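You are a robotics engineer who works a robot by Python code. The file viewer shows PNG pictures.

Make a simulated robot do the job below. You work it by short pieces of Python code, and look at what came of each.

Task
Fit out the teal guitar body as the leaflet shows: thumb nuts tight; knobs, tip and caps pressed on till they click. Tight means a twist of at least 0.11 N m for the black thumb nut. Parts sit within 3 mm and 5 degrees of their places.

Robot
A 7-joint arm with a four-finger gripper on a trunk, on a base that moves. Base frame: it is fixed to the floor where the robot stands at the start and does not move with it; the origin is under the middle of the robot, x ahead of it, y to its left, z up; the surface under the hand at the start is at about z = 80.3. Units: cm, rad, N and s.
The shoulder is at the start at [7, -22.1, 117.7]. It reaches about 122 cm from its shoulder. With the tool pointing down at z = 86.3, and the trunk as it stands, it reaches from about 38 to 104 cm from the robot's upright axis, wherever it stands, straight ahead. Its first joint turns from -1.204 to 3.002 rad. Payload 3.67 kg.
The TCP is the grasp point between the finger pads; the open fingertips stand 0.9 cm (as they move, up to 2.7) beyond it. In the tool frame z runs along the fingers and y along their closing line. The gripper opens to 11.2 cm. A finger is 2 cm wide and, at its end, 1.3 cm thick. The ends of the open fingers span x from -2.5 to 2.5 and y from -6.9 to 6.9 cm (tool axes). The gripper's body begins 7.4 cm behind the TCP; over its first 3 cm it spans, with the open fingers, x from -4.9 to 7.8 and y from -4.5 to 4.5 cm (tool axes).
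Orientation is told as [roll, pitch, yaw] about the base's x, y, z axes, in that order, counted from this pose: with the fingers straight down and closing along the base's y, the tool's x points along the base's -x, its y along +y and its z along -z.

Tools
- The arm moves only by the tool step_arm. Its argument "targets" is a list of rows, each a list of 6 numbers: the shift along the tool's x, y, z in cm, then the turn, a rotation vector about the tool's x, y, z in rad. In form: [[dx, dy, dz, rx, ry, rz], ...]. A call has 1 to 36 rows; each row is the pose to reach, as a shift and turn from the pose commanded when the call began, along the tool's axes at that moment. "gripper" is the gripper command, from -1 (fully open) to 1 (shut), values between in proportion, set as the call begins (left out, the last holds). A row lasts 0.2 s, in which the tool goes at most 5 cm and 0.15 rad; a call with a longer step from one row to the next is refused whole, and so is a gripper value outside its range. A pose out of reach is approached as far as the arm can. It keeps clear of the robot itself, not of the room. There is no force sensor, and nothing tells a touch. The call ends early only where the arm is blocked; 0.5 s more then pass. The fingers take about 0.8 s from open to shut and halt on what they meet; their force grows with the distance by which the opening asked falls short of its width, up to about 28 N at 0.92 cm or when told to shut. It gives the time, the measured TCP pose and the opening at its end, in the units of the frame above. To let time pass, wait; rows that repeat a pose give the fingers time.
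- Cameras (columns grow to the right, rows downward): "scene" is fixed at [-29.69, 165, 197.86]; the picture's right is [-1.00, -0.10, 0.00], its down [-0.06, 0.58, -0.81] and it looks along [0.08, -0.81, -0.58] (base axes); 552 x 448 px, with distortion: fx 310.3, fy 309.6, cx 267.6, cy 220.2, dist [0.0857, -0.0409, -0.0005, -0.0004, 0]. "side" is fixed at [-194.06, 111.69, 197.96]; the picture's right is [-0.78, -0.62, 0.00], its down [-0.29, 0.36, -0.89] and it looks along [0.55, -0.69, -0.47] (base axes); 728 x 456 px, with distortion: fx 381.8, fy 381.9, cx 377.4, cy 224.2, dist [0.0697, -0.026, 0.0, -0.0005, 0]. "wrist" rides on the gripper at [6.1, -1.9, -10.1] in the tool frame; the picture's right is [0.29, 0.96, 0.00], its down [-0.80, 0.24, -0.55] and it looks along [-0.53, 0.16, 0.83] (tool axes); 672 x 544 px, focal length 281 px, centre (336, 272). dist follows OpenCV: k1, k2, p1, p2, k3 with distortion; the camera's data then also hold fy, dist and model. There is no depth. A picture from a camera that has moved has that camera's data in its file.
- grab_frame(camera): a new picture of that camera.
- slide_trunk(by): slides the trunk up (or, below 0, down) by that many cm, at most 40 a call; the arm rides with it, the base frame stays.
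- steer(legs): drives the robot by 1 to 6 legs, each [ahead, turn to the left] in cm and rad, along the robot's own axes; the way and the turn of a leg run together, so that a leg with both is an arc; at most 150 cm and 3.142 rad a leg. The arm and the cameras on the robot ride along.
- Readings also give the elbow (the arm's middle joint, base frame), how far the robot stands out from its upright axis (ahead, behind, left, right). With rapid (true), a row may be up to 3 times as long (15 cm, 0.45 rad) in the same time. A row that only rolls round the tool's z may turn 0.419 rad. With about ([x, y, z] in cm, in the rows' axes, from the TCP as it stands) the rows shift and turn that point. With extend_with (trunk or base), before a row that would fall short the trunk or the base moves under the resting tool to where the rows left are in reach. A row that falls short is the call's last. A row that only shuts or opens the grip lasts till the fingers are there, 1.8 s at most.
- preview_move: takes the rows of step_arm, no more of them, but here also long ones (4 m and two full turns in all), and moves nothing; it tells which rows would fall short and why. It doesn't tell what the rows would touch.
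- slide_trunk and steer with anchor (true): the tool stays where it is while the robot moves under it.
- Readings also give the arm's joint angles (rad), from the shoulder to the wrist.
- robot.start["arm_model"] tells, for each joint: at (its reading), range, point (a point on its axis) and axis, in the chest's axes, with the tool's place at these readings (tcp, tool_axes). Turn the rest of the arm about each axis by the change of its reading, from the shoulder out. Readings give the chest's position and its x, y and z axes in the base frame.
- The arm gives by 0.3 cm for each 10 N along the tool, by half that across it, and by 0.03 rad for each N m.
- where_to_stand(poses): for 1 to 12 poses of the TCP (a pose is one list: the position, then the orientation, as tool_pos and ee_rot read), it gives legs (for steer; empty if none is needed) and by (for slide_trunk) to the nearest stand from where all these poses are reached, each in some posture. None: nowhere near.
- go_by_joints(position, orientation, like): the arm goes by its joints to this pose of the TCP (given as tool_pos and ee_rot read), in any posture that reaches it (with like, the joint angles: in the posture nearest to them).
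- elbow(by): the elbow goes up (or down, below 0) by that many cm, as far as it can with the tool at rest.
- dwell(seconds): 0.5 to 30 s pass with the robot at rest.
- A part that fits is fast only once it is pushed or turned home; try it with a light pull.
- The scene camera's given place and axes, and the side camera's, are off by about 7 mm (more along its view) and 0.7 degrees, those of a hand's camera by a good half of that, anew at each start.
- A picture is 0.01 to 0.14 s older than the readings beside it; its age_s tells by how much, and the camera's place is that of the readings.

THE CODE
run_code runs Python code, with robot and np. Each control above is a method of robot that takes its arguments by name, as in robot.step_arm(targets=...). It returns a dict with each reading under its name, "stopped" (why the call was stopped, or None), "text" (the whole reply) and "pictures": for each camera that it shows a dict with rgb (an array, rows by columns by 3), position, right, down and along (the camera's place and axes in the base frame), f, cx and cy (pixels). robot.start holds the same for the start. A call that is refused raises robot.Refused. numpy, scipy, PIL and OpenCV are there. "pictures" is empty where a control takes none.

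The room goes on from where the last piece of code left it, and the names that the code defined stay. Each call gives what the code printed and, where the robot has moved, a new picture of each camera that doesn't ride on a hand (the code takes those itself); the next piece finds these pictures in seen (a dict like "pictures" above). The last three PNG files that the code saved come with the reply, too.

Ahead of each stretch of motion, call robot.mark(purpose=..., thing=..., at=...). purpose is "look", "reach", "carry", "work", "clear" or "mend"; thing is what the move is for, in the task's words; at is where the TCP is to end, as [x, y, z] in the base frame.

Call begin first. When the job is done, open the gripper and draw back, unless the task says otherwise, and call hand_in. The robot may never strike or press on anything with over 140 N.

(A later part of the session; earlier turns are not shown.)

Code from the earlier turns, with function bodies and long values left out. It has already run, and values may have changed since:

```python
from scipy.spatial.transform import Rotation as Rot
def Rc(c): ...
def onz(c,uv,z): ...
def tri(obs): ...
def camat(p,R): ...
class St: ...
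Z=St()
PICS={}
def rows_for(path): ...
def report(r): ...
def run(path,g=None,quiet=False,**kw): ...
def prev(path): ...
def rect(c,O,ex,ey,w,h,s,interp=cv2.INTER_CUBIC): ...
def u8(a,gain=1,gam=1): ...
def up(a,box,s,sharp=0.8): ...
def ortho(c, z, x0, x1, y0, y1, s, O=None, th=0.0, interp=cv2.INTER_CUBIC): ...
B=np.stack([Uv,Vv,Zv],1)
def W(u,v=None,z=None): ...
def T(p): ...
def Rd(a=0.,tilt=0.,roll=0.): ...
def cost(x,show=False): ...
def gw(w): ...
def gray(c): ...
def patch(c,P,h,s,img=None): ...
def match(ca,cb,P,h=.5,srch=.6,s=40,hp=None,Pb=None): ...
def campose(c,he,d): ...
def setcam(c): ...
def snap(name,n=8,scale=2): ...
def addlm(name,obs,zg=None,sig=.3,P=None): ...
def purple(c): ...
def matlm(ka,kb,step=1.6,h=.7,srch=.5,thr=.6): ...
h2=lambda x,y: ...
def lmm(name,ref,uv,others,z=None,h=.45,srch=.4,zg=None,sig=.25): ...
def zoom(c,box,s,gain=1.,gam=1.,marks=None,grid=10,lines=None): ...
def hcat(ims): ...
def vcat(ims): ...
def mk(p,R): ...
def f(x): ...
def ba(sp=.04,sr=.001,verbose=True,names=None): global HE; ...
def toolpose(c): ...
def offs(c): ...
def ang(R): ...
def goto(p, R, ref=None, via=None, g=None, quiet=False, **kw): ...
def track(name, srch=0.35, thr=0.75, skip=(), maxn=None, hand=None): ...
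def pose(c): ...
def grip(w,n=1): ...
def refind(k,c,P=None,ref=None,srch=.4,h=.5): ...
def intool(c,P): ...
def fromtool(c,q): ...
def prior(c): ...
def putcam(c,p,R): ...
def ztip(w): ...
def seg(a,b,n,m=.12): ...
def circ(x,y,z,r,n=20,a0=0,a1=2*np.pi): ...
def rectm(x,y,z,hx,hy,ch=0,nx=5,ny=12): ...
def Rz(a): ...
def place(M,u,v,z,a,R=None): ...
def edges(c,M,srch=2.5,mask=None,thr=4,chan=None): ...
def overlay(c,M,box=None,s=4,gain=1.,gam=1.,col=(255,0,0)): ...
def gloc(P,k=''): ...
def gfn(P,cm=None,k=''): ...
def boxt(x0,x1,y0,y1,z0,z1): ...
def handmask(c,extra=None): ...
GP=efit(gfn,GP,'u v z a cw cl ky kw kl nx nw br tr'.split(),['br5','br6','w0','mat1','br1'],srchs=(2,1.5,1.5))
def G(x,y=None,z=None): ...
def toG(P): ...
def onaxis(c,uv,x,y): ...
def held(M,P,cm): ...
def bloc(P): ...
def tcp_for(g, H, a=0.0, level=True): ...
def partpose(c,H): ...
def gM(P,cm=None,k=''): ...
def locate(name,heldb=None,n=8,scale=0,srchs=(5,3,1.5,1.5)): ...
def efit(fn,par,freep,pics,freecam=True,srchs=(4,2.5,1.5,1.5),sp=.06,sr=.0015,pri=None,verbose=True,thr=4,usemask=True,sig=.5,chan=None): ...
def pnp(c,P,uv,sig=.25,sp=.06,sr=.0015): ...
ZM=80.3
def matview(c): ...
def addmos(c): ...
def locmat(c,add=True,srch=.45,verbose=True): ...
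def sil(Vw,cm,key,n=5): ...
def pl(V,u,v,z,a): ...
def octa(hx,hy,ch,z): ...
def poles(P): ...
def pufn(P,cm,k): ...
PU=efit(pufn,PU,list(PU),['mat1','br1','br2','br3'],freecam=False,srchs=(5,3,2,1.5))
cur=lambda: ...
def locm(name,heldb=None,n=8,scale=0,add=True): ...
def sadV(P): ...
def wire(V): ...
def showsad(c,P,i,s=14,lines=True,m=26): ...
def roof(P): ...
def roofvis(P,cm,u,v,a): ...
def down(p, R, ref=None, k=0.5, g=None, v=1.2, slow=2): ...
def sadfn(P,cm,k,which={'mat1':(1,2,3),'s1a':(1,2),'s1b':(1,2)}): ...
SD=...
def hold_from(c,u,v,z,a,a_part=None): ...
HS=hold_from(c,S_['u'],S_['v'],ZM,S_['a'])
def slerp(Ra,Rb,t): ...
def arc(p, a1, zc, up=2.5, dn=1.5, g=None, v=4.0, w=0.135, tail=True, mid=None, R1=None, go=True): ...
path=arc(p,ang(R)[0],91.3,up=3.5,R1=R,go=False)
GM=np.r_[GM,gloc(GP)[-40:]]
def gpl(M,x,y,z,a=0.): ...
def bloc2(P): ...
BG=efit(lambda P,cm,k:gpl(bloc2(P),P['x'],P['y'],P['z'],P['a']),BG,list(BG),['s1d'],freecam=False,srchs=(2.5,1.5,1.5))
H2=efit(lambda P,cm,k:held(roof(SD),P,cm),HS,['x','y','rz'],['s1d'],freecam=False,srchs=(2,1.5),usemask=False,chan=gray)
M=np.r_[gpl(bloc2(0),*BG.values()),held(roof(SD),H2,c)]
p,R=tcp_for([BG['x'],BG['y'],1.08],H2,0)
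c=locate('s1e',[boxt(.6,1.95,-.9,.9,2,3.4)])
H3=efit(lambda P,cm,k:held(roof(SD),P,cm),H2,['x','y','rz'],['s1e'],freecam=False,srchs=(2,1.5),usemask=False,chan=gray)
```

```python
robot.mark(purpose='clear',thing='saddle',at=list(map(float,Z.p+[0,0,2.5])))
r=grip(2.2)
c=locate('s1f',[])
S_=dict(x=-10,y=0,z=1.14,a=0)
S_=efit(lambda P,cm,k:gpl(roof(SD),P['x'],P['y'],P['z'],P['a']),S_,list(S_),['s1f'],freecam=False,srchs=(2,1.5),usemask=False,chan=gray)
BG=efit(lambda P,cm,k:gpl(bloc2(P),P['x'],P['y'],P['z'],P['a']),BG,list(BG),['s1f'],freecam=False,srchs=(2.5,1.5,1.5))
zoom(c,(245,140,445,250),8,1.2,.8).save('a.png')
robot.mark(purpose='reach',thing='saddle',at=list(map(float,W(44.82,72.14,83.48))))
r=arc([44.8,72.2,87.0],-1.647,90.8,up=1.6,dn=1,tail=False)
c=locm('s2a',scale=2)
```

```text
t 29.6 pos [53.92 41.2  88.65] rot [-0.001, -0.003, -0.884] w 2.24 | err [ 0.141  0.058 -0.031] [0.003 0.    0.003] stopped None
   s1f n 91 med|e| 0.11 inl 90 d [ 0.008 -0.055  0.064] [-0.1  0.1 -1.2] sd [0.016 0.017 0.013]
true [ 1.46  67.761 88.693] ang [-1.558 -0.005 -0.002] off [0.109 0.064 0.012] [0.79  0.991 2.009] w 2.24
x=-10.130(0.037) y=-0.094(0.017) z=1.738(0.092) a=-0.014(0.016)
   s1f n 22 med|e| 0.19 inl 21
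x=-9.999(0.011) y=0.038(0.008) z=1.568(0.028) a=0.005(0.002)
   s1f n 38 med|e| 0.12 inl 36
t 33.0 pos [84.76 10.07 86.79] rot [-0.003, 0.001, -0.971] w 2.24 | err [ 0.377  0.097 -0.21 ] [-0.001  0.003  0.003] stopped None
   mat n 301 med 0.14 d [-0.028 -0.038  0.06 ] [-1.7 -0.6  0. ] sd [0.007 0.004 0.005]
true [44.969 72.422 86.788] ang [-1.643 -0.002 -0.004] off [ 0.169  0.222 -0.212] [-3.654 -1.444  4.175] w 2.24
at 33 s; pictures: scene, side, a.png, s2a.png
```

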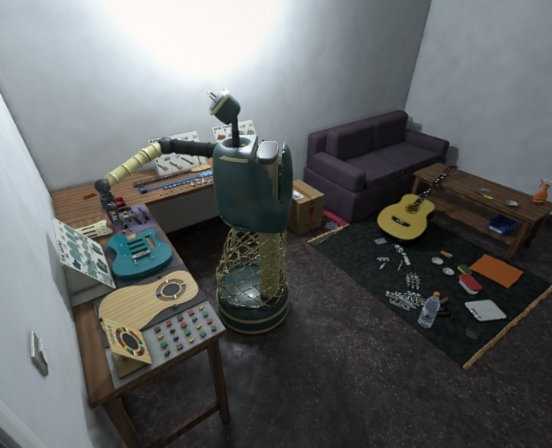

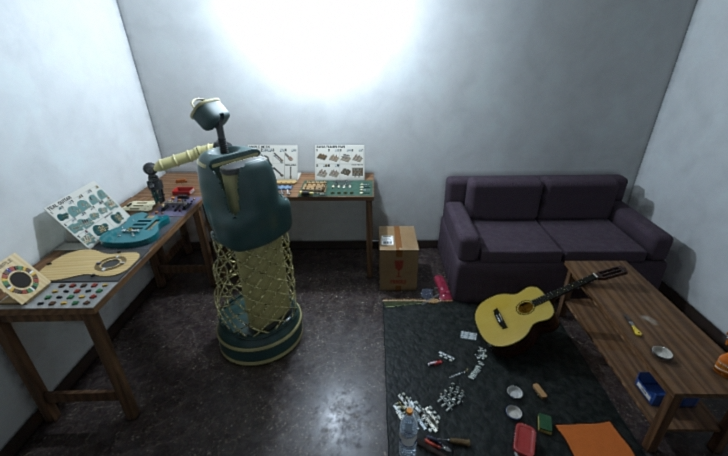

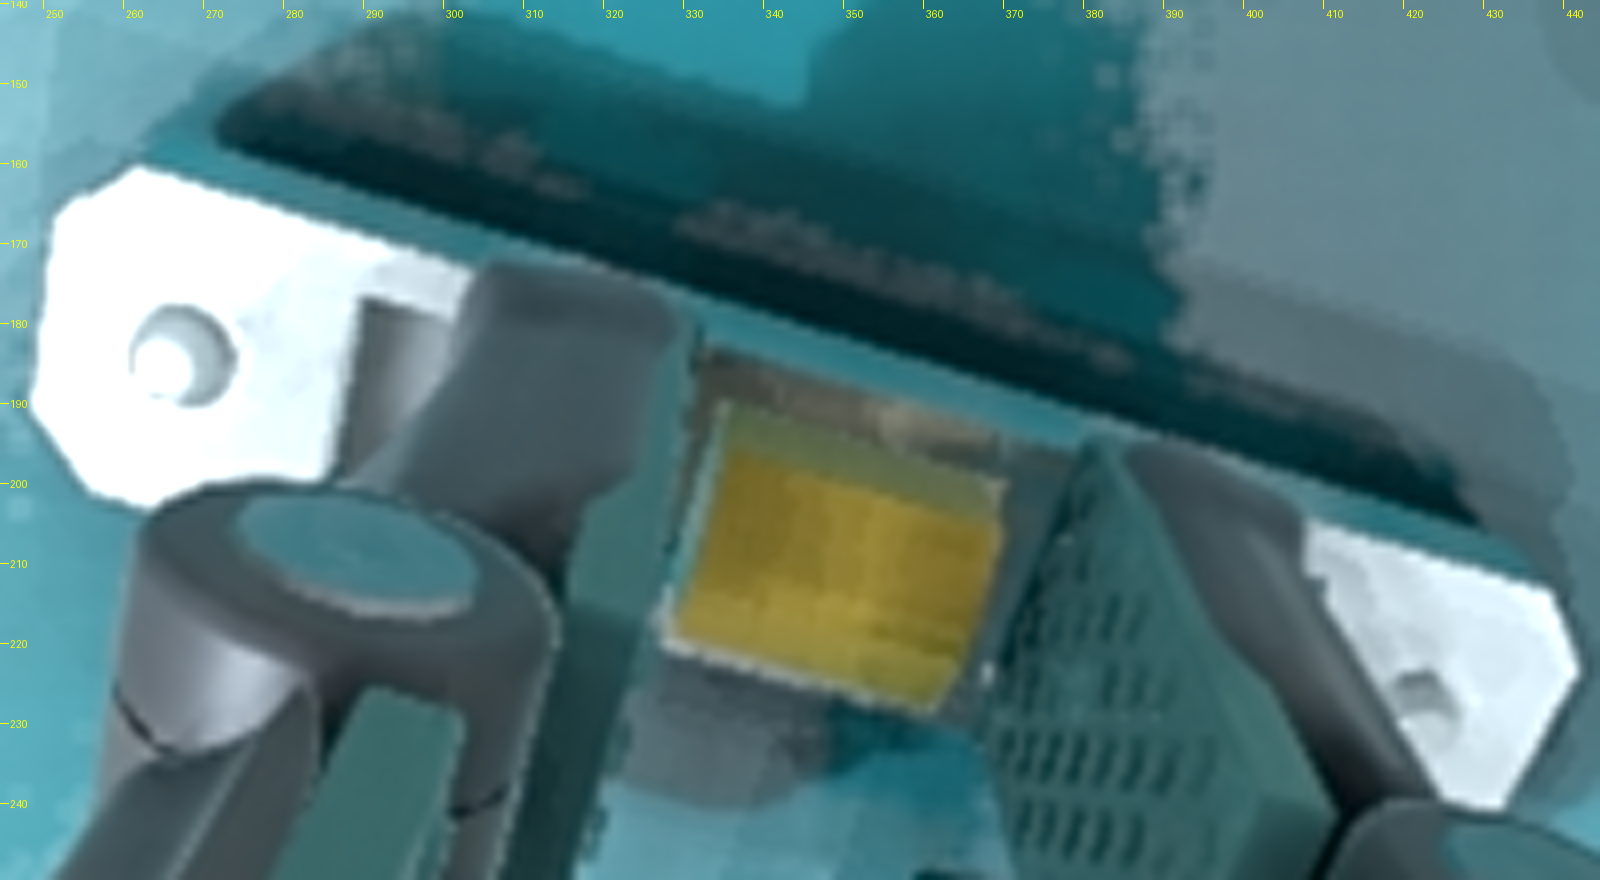

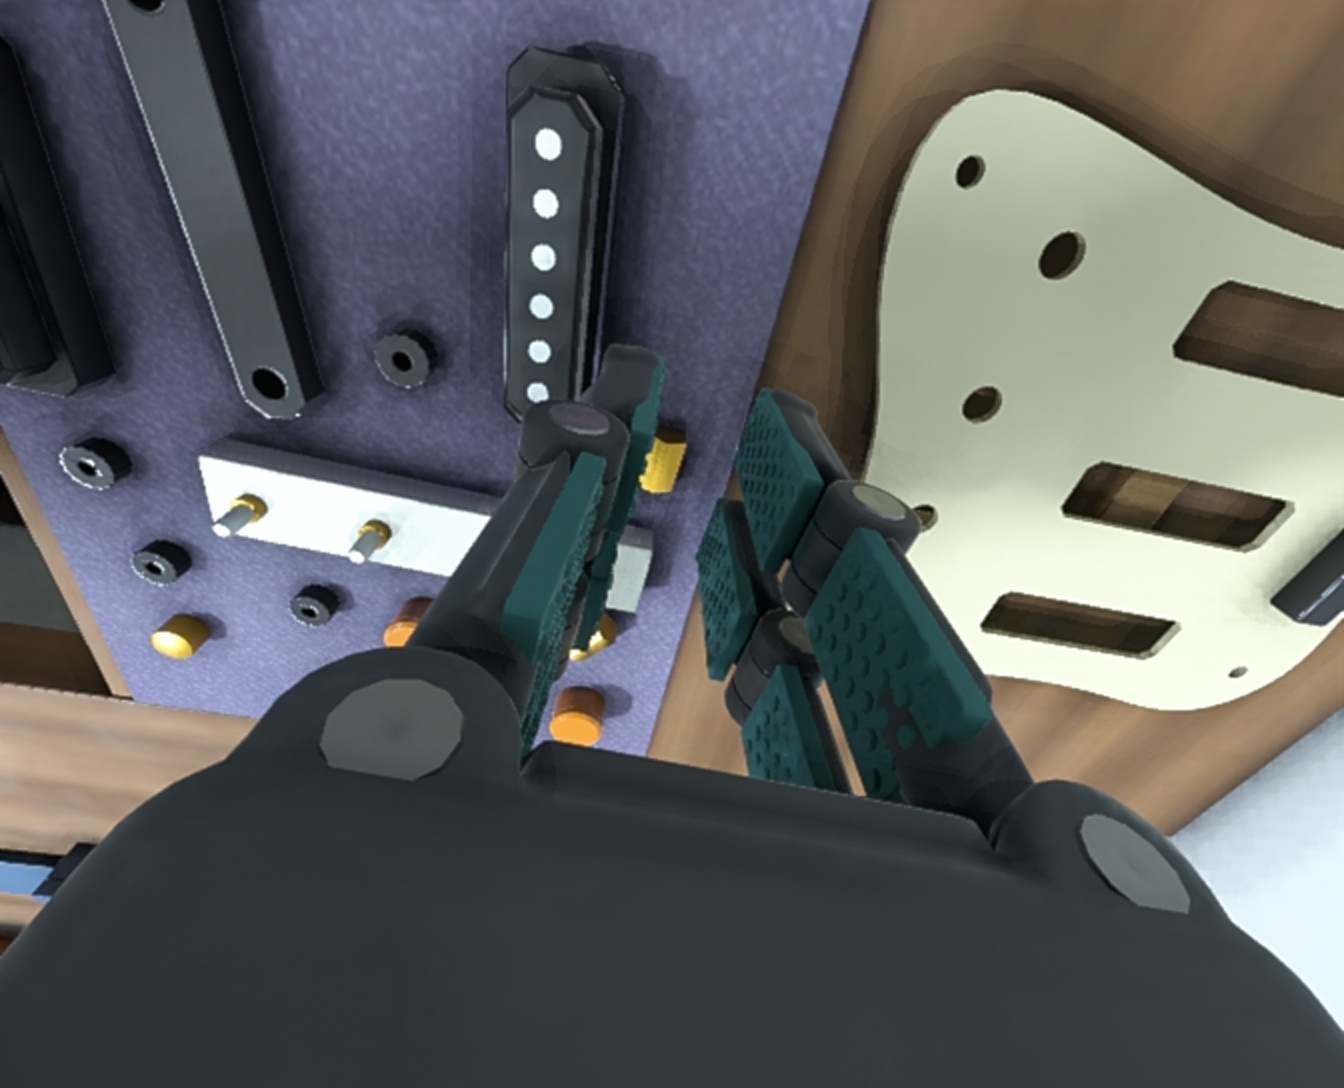

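```python
def cyl(u,v,z0,z1,r,cm,r1=None,n=16,side=True):
    # outline of an upright cylinder (table coords): top circle, near half of the foot, two side lines
    r1=r if r1 is None else r1
    d=T(cm['position'])[:2]-[u,v];ph=np.arctan2(d[1],d[0]);L=np.linalg.norm(d)
    M=[circ(u,v,z1,r1,n)]
    if side:
        al=np.arccos(np.clip(r/max(L,r*1.01),0,1))
        M.append(circ(u,v,z0,r,8,ph-al*.85,ph+al*.85))
        for s in(-1,1):
            e=np.array([np.cos(ph+s*al),np.sin(ph+s*al)]);M.append(seg(np.r_[[u,v]+r*e,z0],np.r_[[u,v]+r*e,z1-.1],4,.15))
    M=np.concatenate(M);return np.c_[M[:,:3]@B.T,M[:,3:]@B.T]
def poly(V,n=4,m=.1):
    V=np.array(V,float);return np.concatenate([seg(a,b,max(2,int(round(n*np.linalg.norm(b-a)))) if 0 else n,min(m,np.linalg.norm(b-a)/4)) for a,b in zip(V,np.roll(V,-1,0))])
PU.update(uB=41.2,vB=68.4,aB=np.pi/2+.04)
PU=efit(pufn,PU,'uA vA aA uB vB aB H'.split(),['mat1','br1','br2','s1a','s1b','s2a'],freecam=False,srchs=(5,3,2,1.5))
PB=dict(hx=1.19,hy=4.17,hb=1.2)
def pubase(P,Q=None): return rectm(0,0,P['hb'],P['hx'],P['hy'],.5,4,14)
PB=efit(lambda P,cm,k:np.concatenate([place(pubase(P),PU['u'+s],PU['v'+s],ZM,PU['a'+s]) for s in 'AB']),PB,list(PB),['mat1','br1','br2','s1a','s1b','s2a'],freecam=False,srchs=(2.5,2,1.5))
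CP=dict(u=50.6,v=65.3,a=-.02,hx=1.39,hy=7.0,h=1.8)
cpfn=lambda P,cm,k:place(rectm(0,0,P['h'],P['hx'],P['hy'],0,6,24),P['u'],P['v'],ZM,P['a'])
CP=efit(cpfn,CP,list(CP),['mat1','br1','br2','s1a','s2a'],freecam=False,srchs=(6,4,2,1.5),chan=gray)
for n,o_ in dict(K1={'mat1':(808,420),'br1':(599,615)},K2={'mat1':(420,303),'br1':(12,348)},C1={'mat1':(821,351),'br1':(628,542),'s1a':(936,330)},C2={'mat1':(332,81),'s2a':(174,642)},
   N1={'mat1':(622,303),'br1':(347,416),'s2a':(402,361)},N2={'mat1':(415,218),'s2a':(309,611)},N3={'mat1':(414,92),'s2a':(153,566)},N4={'mat1':(496,70),'s2a':(89,467)},
   TIP={'mat1':(772,131),'br1':(586,255),'br3':(577,307)},sh0={'mat1':(503,197),'br1':(95,238),'s2a':(221,529)},sh1={'mat1':(509,287),'br1':(125,369),'s2a':(355,556)},sh3={'mat1':(517,433),'s1a':(176,58)}).items():
    P,e=tri([(PICS[k],h2(*v)) for k,v in o_.items()]);print(n,T(P)-[0,0,ZM],np.abs(e).max())
print('K3',T(onz(c,h2(575,725),ZM+1.8)))
overlay(PICS['s2a'],np.r_[cpfn(CP,0,0),place(pubase(PB),PU['uB'],PU['vB'],ZM,PU['aB']),place(roof(SD),SD['u2'],SD['v2'],ZM,SD['a2'])],(80,10,380,380),4,1.3,.8).save('a.png')
```

```text
uA=43.618(0.005) vA=54.686(0.002) aA=1.557(0.001) uB=41.139(0.003) vB=68.370(0.009) aB=1.630(0.005) H=2.729(0.008)
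   mat1 n 107 med|e| 0.18 inl 95
   br1 n 81 med|e| 0.12 inl 79
   br2 n 64 med|e| 0.09 inl 63
   s1a n 24 med|e| 0.29 inl 18
   s1b n 19 med|e| 0.43 inl 15
   s2a n 21 med|e| 0.38 inl 13
hx=1.157(0.003) hy=4.192(0.007) hb=1.252(0.008)
   mat1 n 67 med|e| 0.44 inl 50
   br1 n 43 med|e| 0.79 inl 18
   br2 n 33 med|e| 0.76 inl 15
   s1a n 32 med|e| 0.71 inl 16
   s1b n 24 med|e| 0.44 inl 19
   s2a n 37 med|e| 0.36 inl 23
u=50.499(0.007) v=65.415(0.006) a=-0.028(0.001) hx=1.383(0.003) hy=6.962(0.006) h=1.299(0.009)
   mat1 n 60 med|e| 0.12 inl 60
   br1 n 58 med|e| 0.14 inl 58
   br2 n 39 med|e| 0.27 inl 36
   s1a n 15 med|e| 0.1 inl 15
   s2a n 39 med|e| 0.1 inl 38
K1 [34.132 70.439  1.372] 0.3
K2 [55.288 64.616  1.291] 2.5
C1 [33.762 66.629  0.916] 0.2
C2 [57.964 55.228  0.798] 0.2
N1 [44.906 64.358  0.683] 1.0
N2 [55.142 60.601  0.804] 0.1
N3 [54.298 55.466  0.728] 0.6
N4 [50.484 54.586  0.738] 0.2
TIP [37.537 56.672  1.331] 1.5
sh0 [50.295 59.815  2.827] 0.9
sh1 [50.409 63.598  2.826] 0.9
sh3 [50.716 70.997  2.721] 0.3
K3 [58.088 70.997 82.1  ]
at 33 s; pictures: a.png
```

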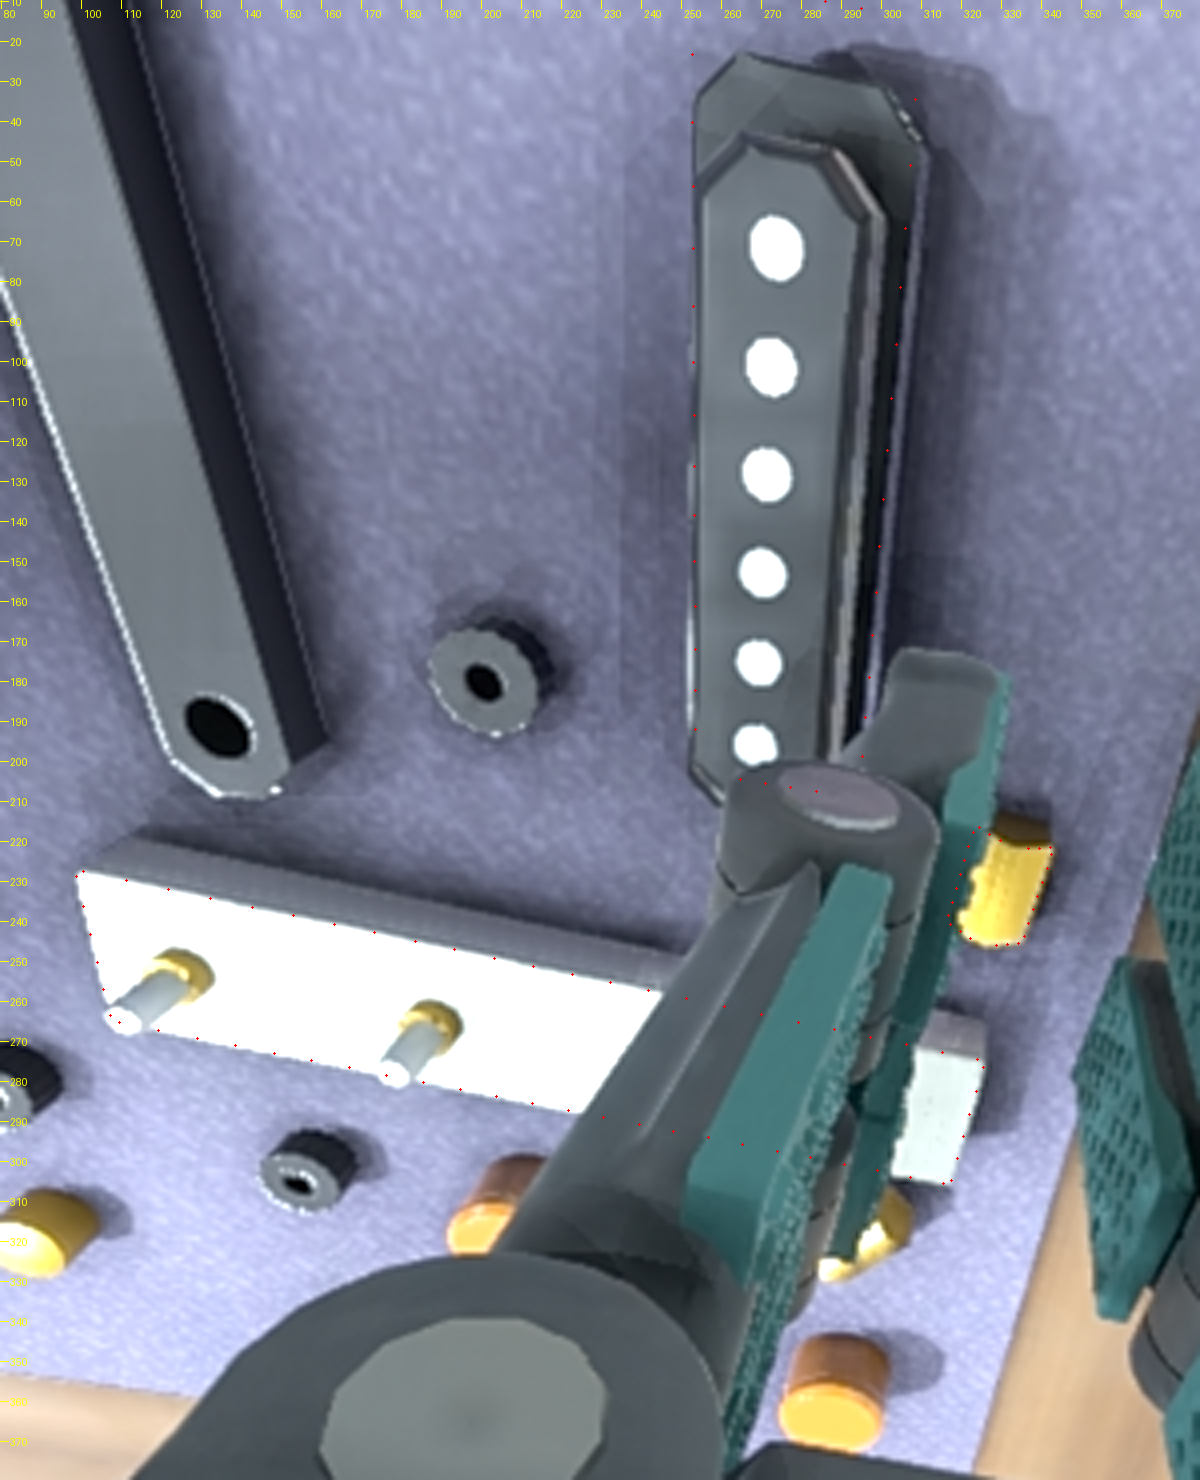

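```python
PU.update(uB=41.55,vB=68.45,aB=np.pi/2+.04)
PU=efit(pufn,PU,'uA vA aA uB vB aB H'.split(),['mat1','br1','br2','s1a','s1b','s2a'],freecam=False,srchs=(5,3,2,1.5))
PB=efit(lambda P,cm,k:np.concatenate([place(pubase(P),PU['u'+s],PU['v'+s],ZM,PU['a'+s]) for s in 'AB']),PB,list(PB),['mat1','br1','br2','s1a','s1b','s2a'],freecam=False,srchs=(2.5,2,1.5))
def ztip(w): return float(np.interp(w,[0,1.2,1.8,2.5,3.2,5,7,9,11.22],[2.5,2.63,2.67,2.7,2.705,2.66,2.4,1.85,.9]))
r=down([44.83,72.22,83.48],Rd(-1.647),None,g=gw(1.85))
c=locm('s2b')
zoom(c,(260,130,440,330),5,1.2,.8).save('a.png')
```

```text
uA=43.619(0.004) vA=54.686(0.002) aA=1.557(0.001) uB=41.656(0.002) vB=68.394(0.002) aB=1.614(0.001) H=2.727(0.005)
   mat1 n 120 med|e| 0.11 inl 120
   br1 n 100 med|e| 0.11 inl 100
   br2 n 77 med|e| 0.1 inl 77
   s1a n 60 med|e| 0.07 inl 60
   s1b n 60 med|e| 0.08 inl 60
   s2a n 56 med|e| 0.11 inl 56
hx=1.138(0.002) hy=4.205(0.005) hb=1.238(0.007)
   mat1 n 68 med|e| 0.34 inl 54
   br1 n 42 med|e| 0.52 inl 25
   br2 n 37 med|e| 0.29 inl 26
   s1a n 34 med|e| 0.12 inl 20
   s1b n 31 med|e| 0.12 inl 30
   s2a n 36 med|e| 0.62 inl 21
t 34.7 pos [84.46 10.05 83.23] rot [-0.003, -0.001, -0.977] w 1.85 | err [ 0.043  0.088 -0.25 ] [-0.003  0.002 -0.003] stopped None
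   mat n 204 med 0.12 d [-0.04  -0.154  0.076] [-2.1 -0.5  0.7] sd [0.006 0.003 0.004]
true [44.858 72.148 83.282] ang [-1.648 -0.002 -0.003] off [ 0.028 -0.072 -0.198] [-3.582 -1.473 -1.403] w 1.85
at 35 s; pictures: scene, side, a.png
```

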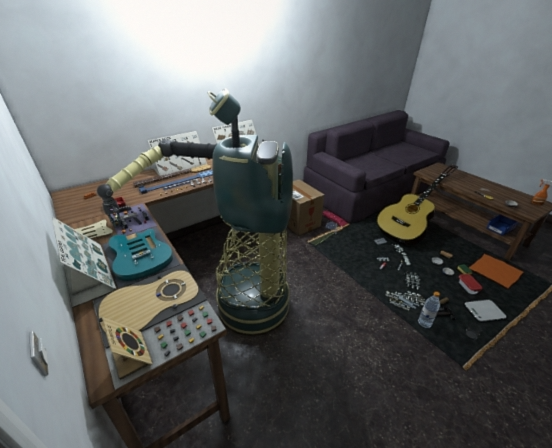

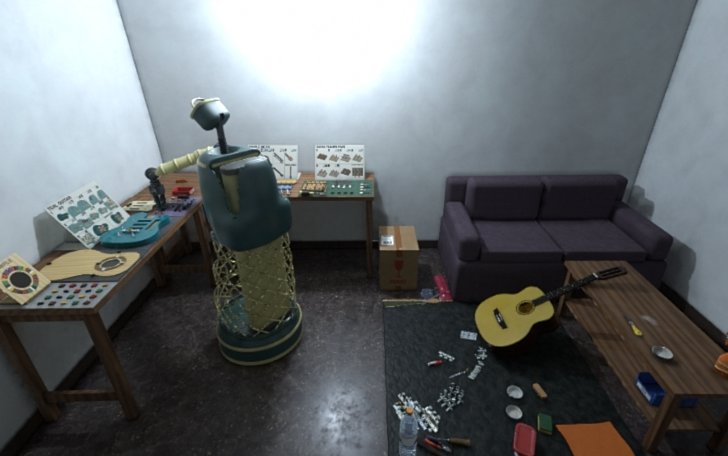

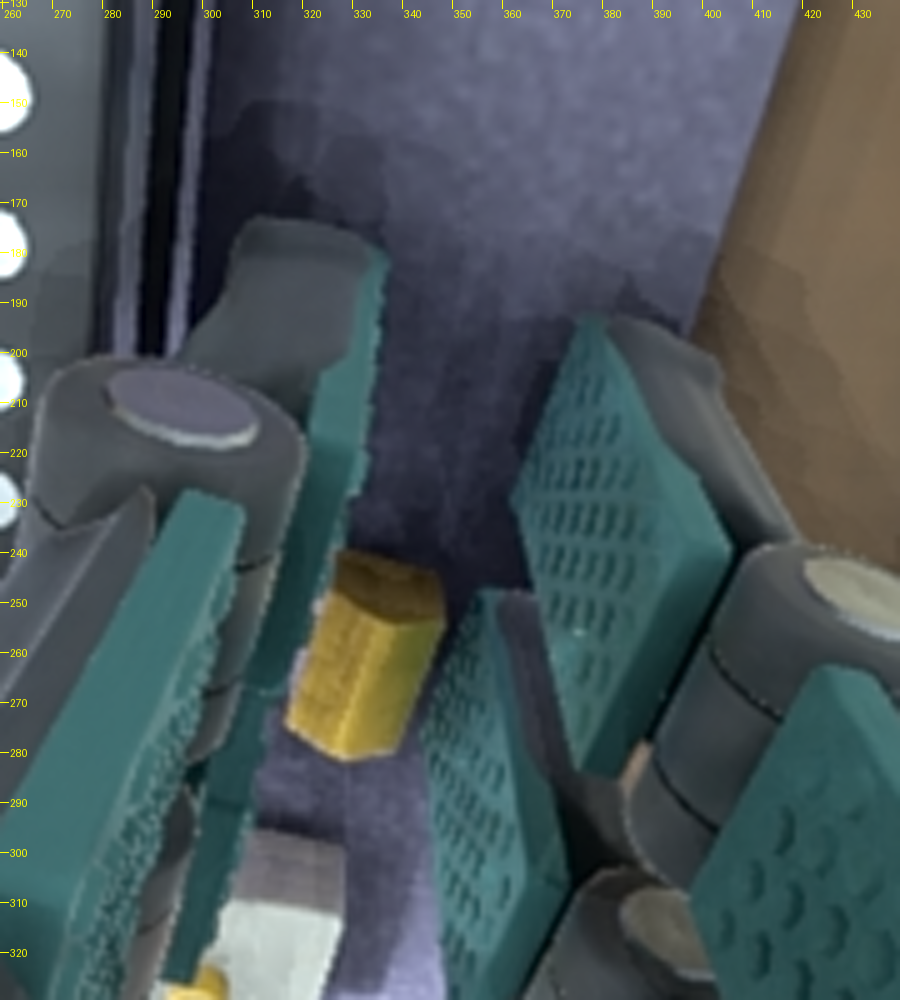

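```python
def sadfn(P,cm,k,which={'mat1':(1,2,3),'s1a':(1,2),'s1b':(1,2),'s2b':(2,)}):
    return np.concatenate([place(roof(P),P[f'u{i}'],P[f'v{i}'],ZM,P[f'a{i}']) for i in which[k]])
SD=efit(sadfn,SD,[k for k in SD if k not in('h0','b','t')],['mat1','s1a','s1b','s2b'],freecam=False,srchs=(2,1.5,1.5),pri=dict(h2=.1),usemask=False,chan=gray)
r=goto([44.85,72.14,83.45],Rd(-1.647),c,v=1)
r=grip(.6)
c=locm('s2c',add=False)
def roofR(P):  # the half of the roof that the camera sees past the finger
    L,Wd,h1,h2,t=[P[k] for k in('L','Wd','h1','h2','t')]
    return np.concatenate([seg((-Wd,-L,h1),(-Wd,L,h1),8)]+[seg((-Wd,sy*L,h1),(-t,sy*L,h2),4,.06) for sy in(-1,1)]+[seg((-t,-L,h2),(t,-L,h2),2,.05)])
S_=dict(u=SD['u2'],v=SD['v2'],a=SD['a2']-np.pi)
S_=efit(lambda P,cm,k:place(roofR(SD),P['u'],P['v'],ZM,P['a']),S_,list(S_),['s2c'],freecam=False,srchs=(2,1.5),usemask=False,chan=gray,pri=dict(a=.01))
HS=hold_from(c,S_['u'],S_['v'],ZM,S_['a']);print(HS)
hcat([overlay(c,held(roof(SD),HS,c),(300,220,370,300),10,1.2,.8),showsad(PICS['s2b'],SD,2,12,m=32)]).save('a.png')
```

```text
L=0.845(0.004) Wd=0.612(0.003) h1=0.972(0.026) h2=1.300(0.029) u1=38.508(0.008) v1=71.498(0.009) a1=1.864(0.009) u2=46.307(0.010) v2=72.014(0.008) a2=1.493(0.006) u3=54.229(0.020) v3=70.944(0.020) a3=0.857(0.033)
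   mat1 n 78 med|e| 0.12 inl 74
   s1a n 51 med|e| 0.1 inl 47
   s1b n 51 med|e| 0.08 inl 50
   s2b n 23 med|e| 0.18 inl 21
t 35.3 pos [84.45 10.08 83.35] rot [-0.003, -0.001, -0.977] w 1.85 | err [ 0.045  0.116 -0.298] [-0.006  0.004 -0.004] stopped None
t 36.3 pos [84.48 10.04 83.33] rot [-0.003, -0.001, -0.977] w 1.2 | err [ 0.075  0.076 -0.318] [-0.006  0.004 -0.004] stopped None
   mat n 208 med 0.11 d [ 0.001 -0.143  0.081] [-1.4 -0.2  1.4] sd [0.006 0.003 0.004]
true [44.856 72.236 83.46 ] ang [-1.648 -0.001 -0.003] off [ 0.034  0.024 -0.187] [-7.128 -2.376 -2.885] w 1.2
u=46.359(0.013) v=72.081(0.015) a=-1.652(0.009)
   s2c n 15 med|e| 0.19 inl 11
{'x': np.float64(0.02719495106539615), 'y': np.float64(1.5072376240404886), 'h': np.float64(-3.162318198562157), 'rx': np.float64(-0.0011787480681046696), 'ry': np.float64(0.00346396575797727), 'rz': np.float64(-0.003178962342785279)}
at 36 s; pictures: scene, side, a.png
```

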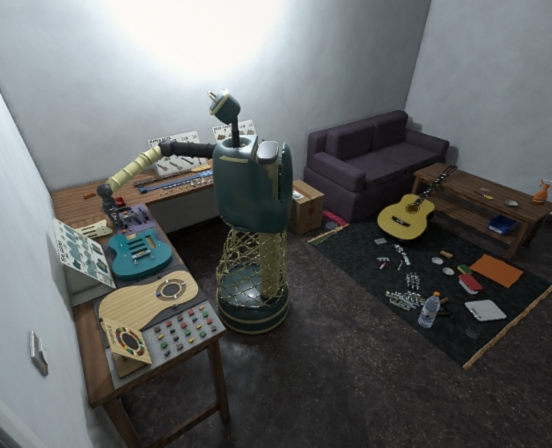

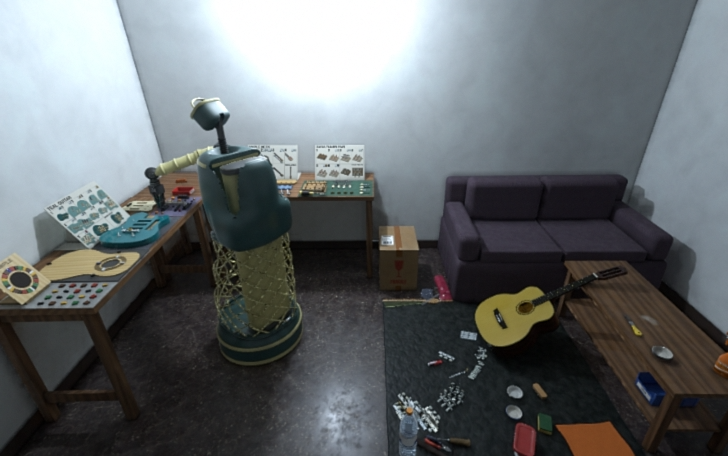

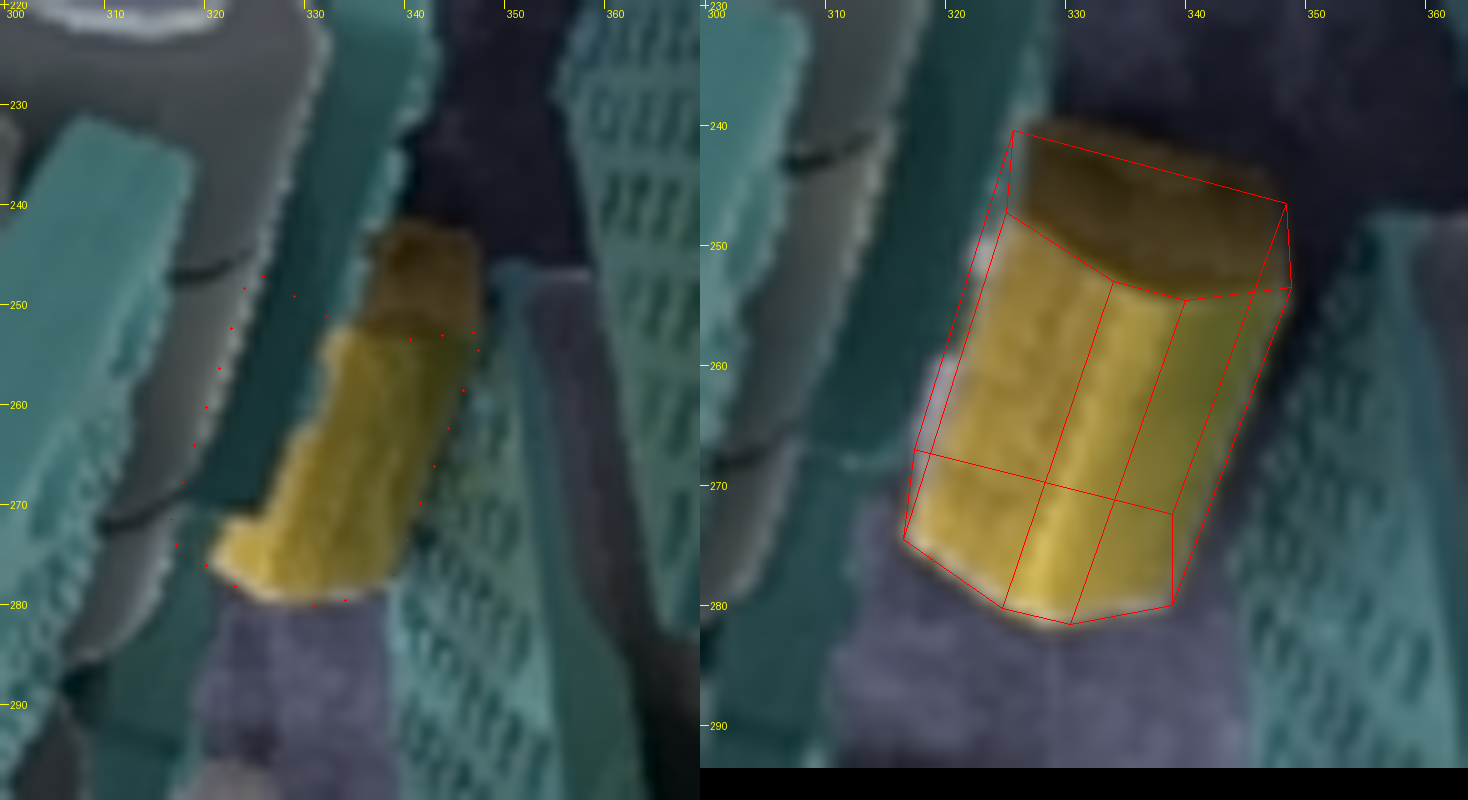

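```python
HS.update(y=1.495)
pk=lambda k:np.array([BG['x']-k*2.08*BG['a'],BG['y']+k*2.08])
p,R=tcp_for([*pk(-1),1.9],HS,BG['a']);print(p,ang(R))
robot.mark(purpose='carry',thing='saddle',at=list(map(float,W(p-[0,0,.77]))))
r=arc(p,ang(R)[0],91.0,up=3.5,R1=R)
c=locate('s2d',[],scale=2)
print(partpose(c,HS),pk(-1))
BG=efit(lambda P,cm,k:gpl(bloc2(P),P['x'],P['y'],P['z'],P['a']),BG,['x','y','a'],['s2d'],freecam=False,srchs=(2.5,1.5,1.5),pri=dict(a=.005,x=.03,y=.03))
overlay(c,np.r_[held(roof(SD),HS,c),gpl(bloc2(0),*BG.values())],(290,150,400,340),6,1.2,.8).save('a.png')
```

```text
[ 0.14  64.115 89.292] [ 0.018 -0.001 -0.003]
t 40.1 pos [50.39 39.81 89.23] rot [0.002, -0.002, 0.687] w 1.2 | err [ 0.168 -0.046 -0.062] [ 0.005  0.003 -0.004] stopped None
   s2d n 134 med|e| 0.11 inl 134 d [-0.049  0.05   0.014] [ 0.5 -1.2  0.2] sd [0.014 0.019 0.015]
true [ 0.217 64.24  89.239] ang [ 0.015 -0.003 -0.   ] off [ 0.078  0.125 -0.054] [ 1.899  3.006 -3.012] w 1.2
(array([-9.913, -1.912,  1.849]), array([0.002, 0.003, 0.002])) [-9.987 -2.042]
x=-9.991(0.012) y=0.052(0.017) a=0.005(0.004)
   s2d n 22 med|e| 0.2 inl 17
at 40 s; pictures: scene, side, s2d.png, a.png
```

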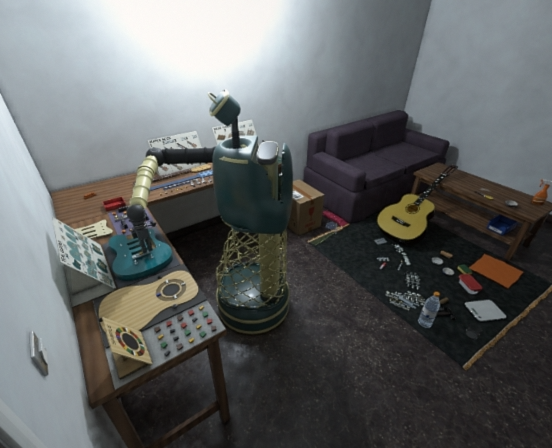

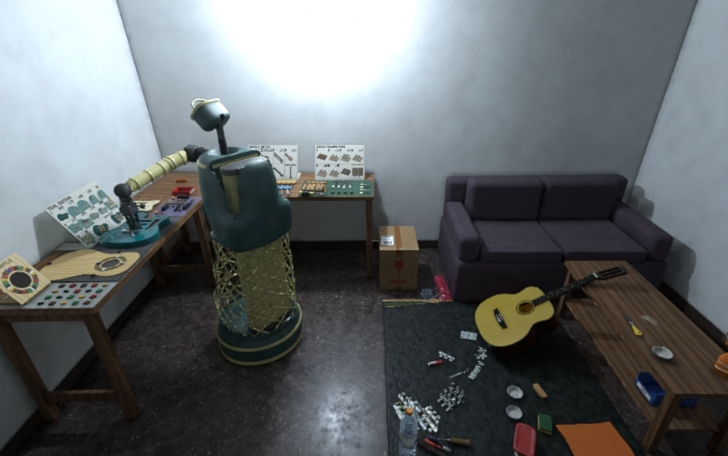

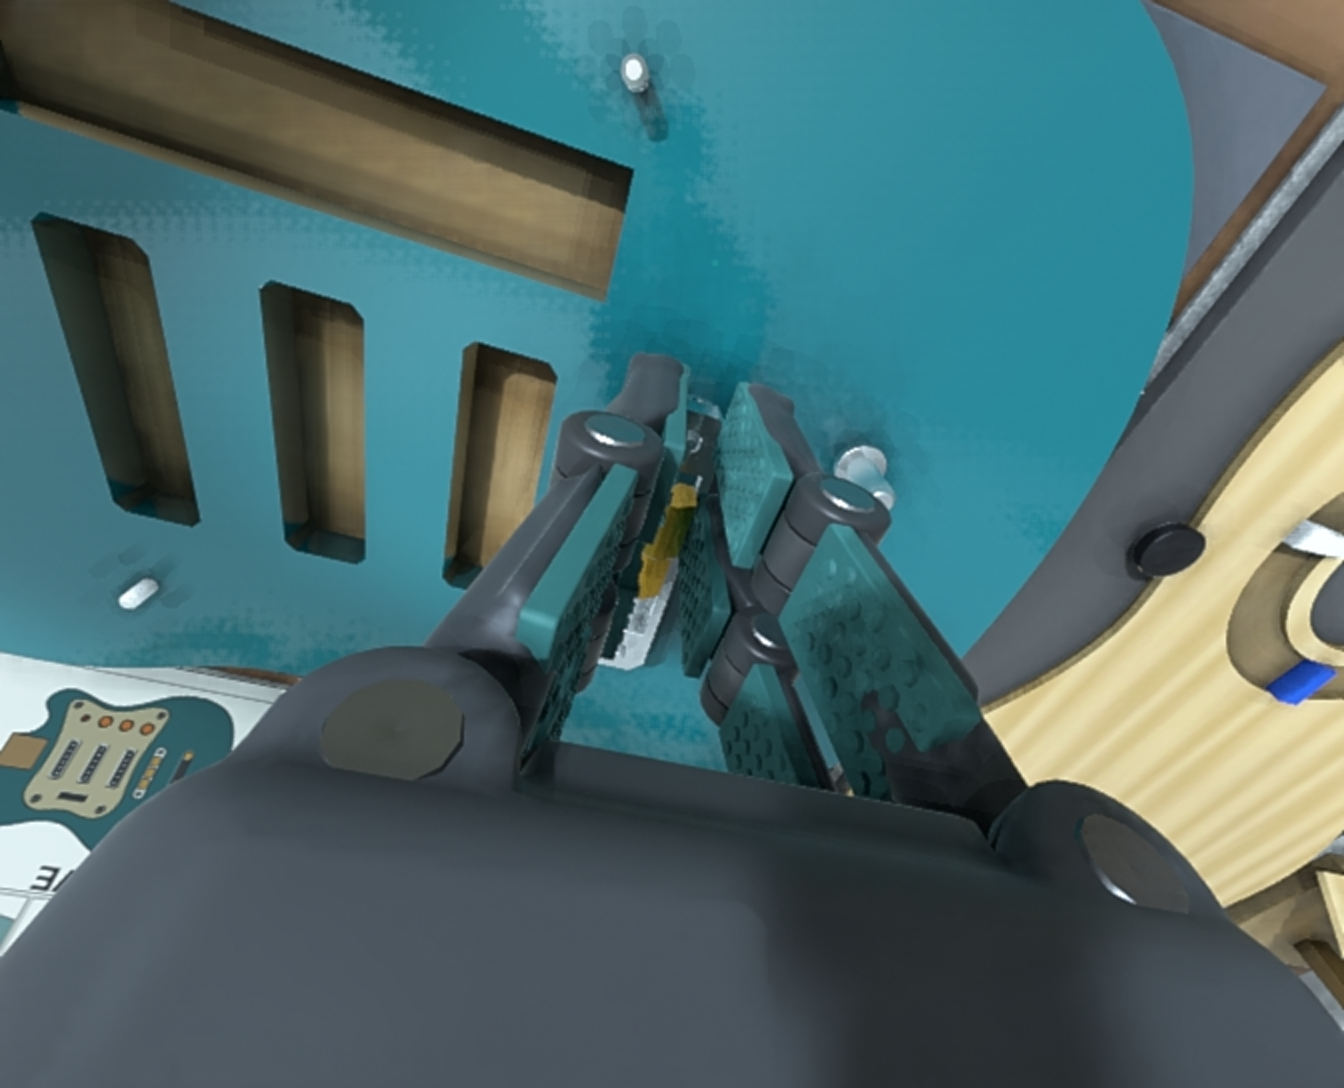

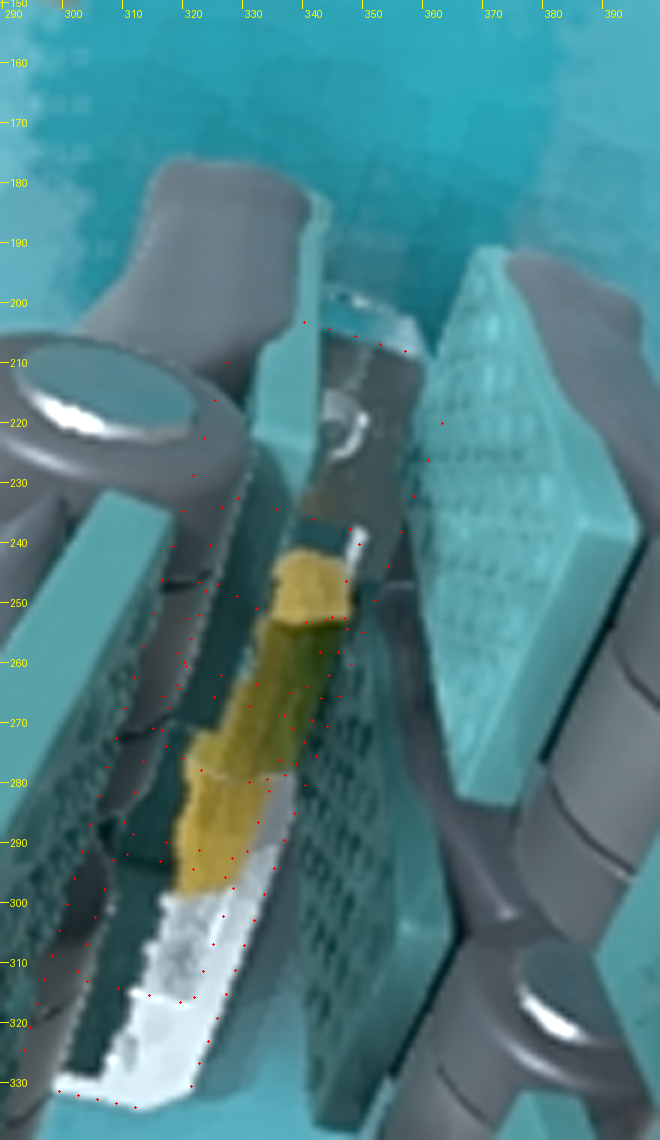

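```python
def align(name,g,H,a,ref,heldb=None,tol=.05,v=.8):
    p,R=tcp_for(g,H,a);goto(p,R,ref,v=v,quiet=True)
    c=locate(name,heldb);q,rv=partpose(c,H);print('  part',q,rv,'miss',q-g);return c,np.linalg.norm((q-g)[:2])
c,e=align('s2e',np.r_[pk(-1),1.7],HS,BG['a'],c)
if e<.06:
    c,e=align('s2f',np.r_[pk(-1),1.12],HS,BG['a'],c,v=.3)
overlay(c,np.r_[held(roof(SD),HS,c),gpl(bloc2(0),*BG.values())],(290,180,400,340),7,1.2,.8).save('a.png')
```

```text
s2e n 134 med|e| 0.1 inl 134 d [-0.033 -0.029  0.04 ] [-0.3 -1.  -0.6] sd [0.014 0.018 0.015]
true [ 0.152 64.127 89.036] ang [ 0.023  0.002 -0.009] off [ 0.083  0.122 -0.11 ] [-1.31  -2.167  2.62 ] w 1.2
  part [-9.966 -2.041  1.639] [-0.003 -0.005  0.011] miss [ 0.013 -0.013 -0.061]
   s2f n 131 med|e| 0.1 inl 131 d [-0.019  0.017 -0.104] [-0.3 -0.2 -0.7] sd [0.013 0.018 0.015]
true [ 0.064 64.134 88.561] ang [ 0.014 -0.002 -0.002] off [-0.     0.126 -0.061] [-0.057 -0.338 -1.359] w 1.2
  part [-10.062  -2.019   1.17 ] [0.001 0.002 0.001] miss [-0.083  0.008  0.05 ]
at 42 s; pictures: scene, side, a.png
```

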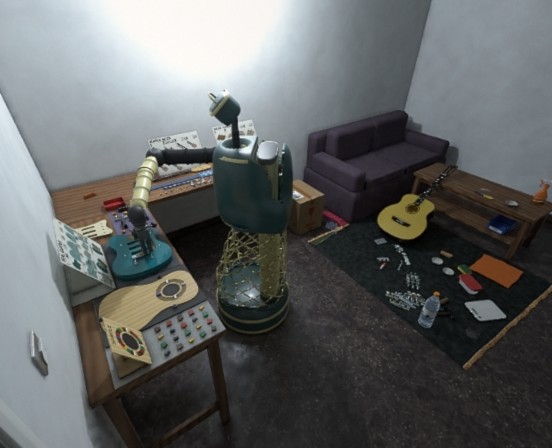

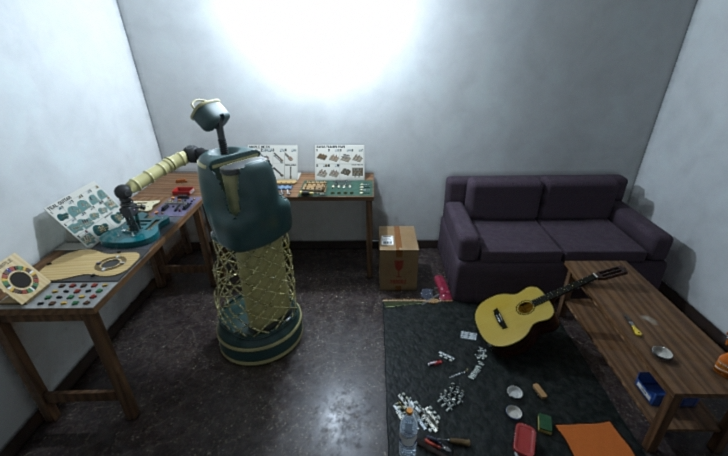

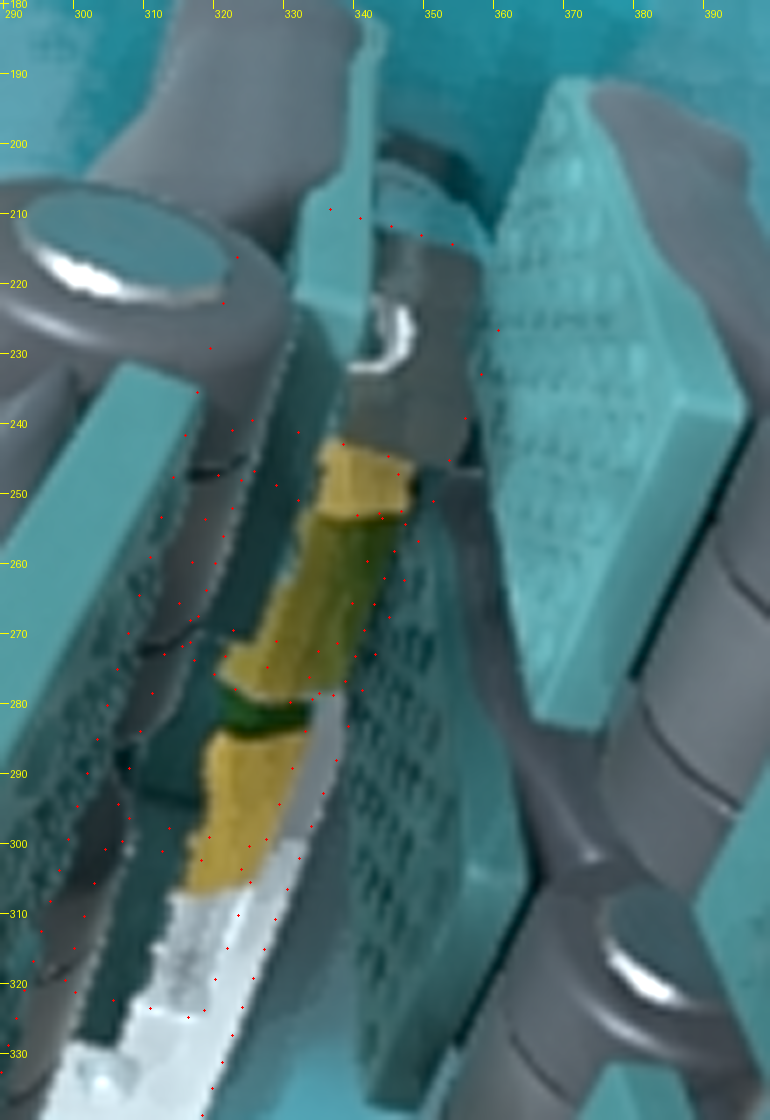

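```python
robot.mark(purpose='clear',thing='saddle',at=list(map(float,Z.p+[0,0,2.5])))
r=grip(1.8)
c=locate('s2g',[]);zoom(c,(290,180,400,340),6,1.2,.8).save('a.png')
robot.mark(purpose='reach',thing='saddle',at=list(map(float,W(55.5,69.53,83.45))))
r=arc([55.5,69.53,86.3],-2.41,90.6,up=1.6,dn=1.5)
c=locm('s3a',scale=2)
```

```text
t 42.6 pos [50.19 39.9  88.67] rot [-0.002, -0.002, 0.688] w 1.82 | err [0.099 0.052 0.048] [-0.001 -0.     0.   ] stopped None
   s2g n 126 med|e| 0.1 inl 125 d [-0.016  0.018 -0.108] [-0.4 -0.2 -0.6] sd [0.014 0.018 0.016]
true [ 0.073 64.151 88.537] ang [ 0.014 -0.002 -0.001] off [ 0.009  0.143 -0.085] [-0.256 -0.128 -1.267] w 1.82
t 47.5 pos [89.06  0.1  86.26] rot [0.003, -0.003, -1.74] w 1.82 | err [ 0.096  0.158 -0.04 ] [-0.003 -0.002 -0.003] stopped None
   mat n 182 med 0.18 d [-0.009 -0.08   0.017] [-2.3  1.1  0.3] sd [0.008 0.007 0.007]
true [55.426 69.62  86.21 ] ang [-2.412 -0.004  0.   ] off [-0.074  0.09  -0.09 ] [-2.811 -3.143 -2.429] w 1.82
at 47 s; pictures: scene, side, a.png, s3a.png
```

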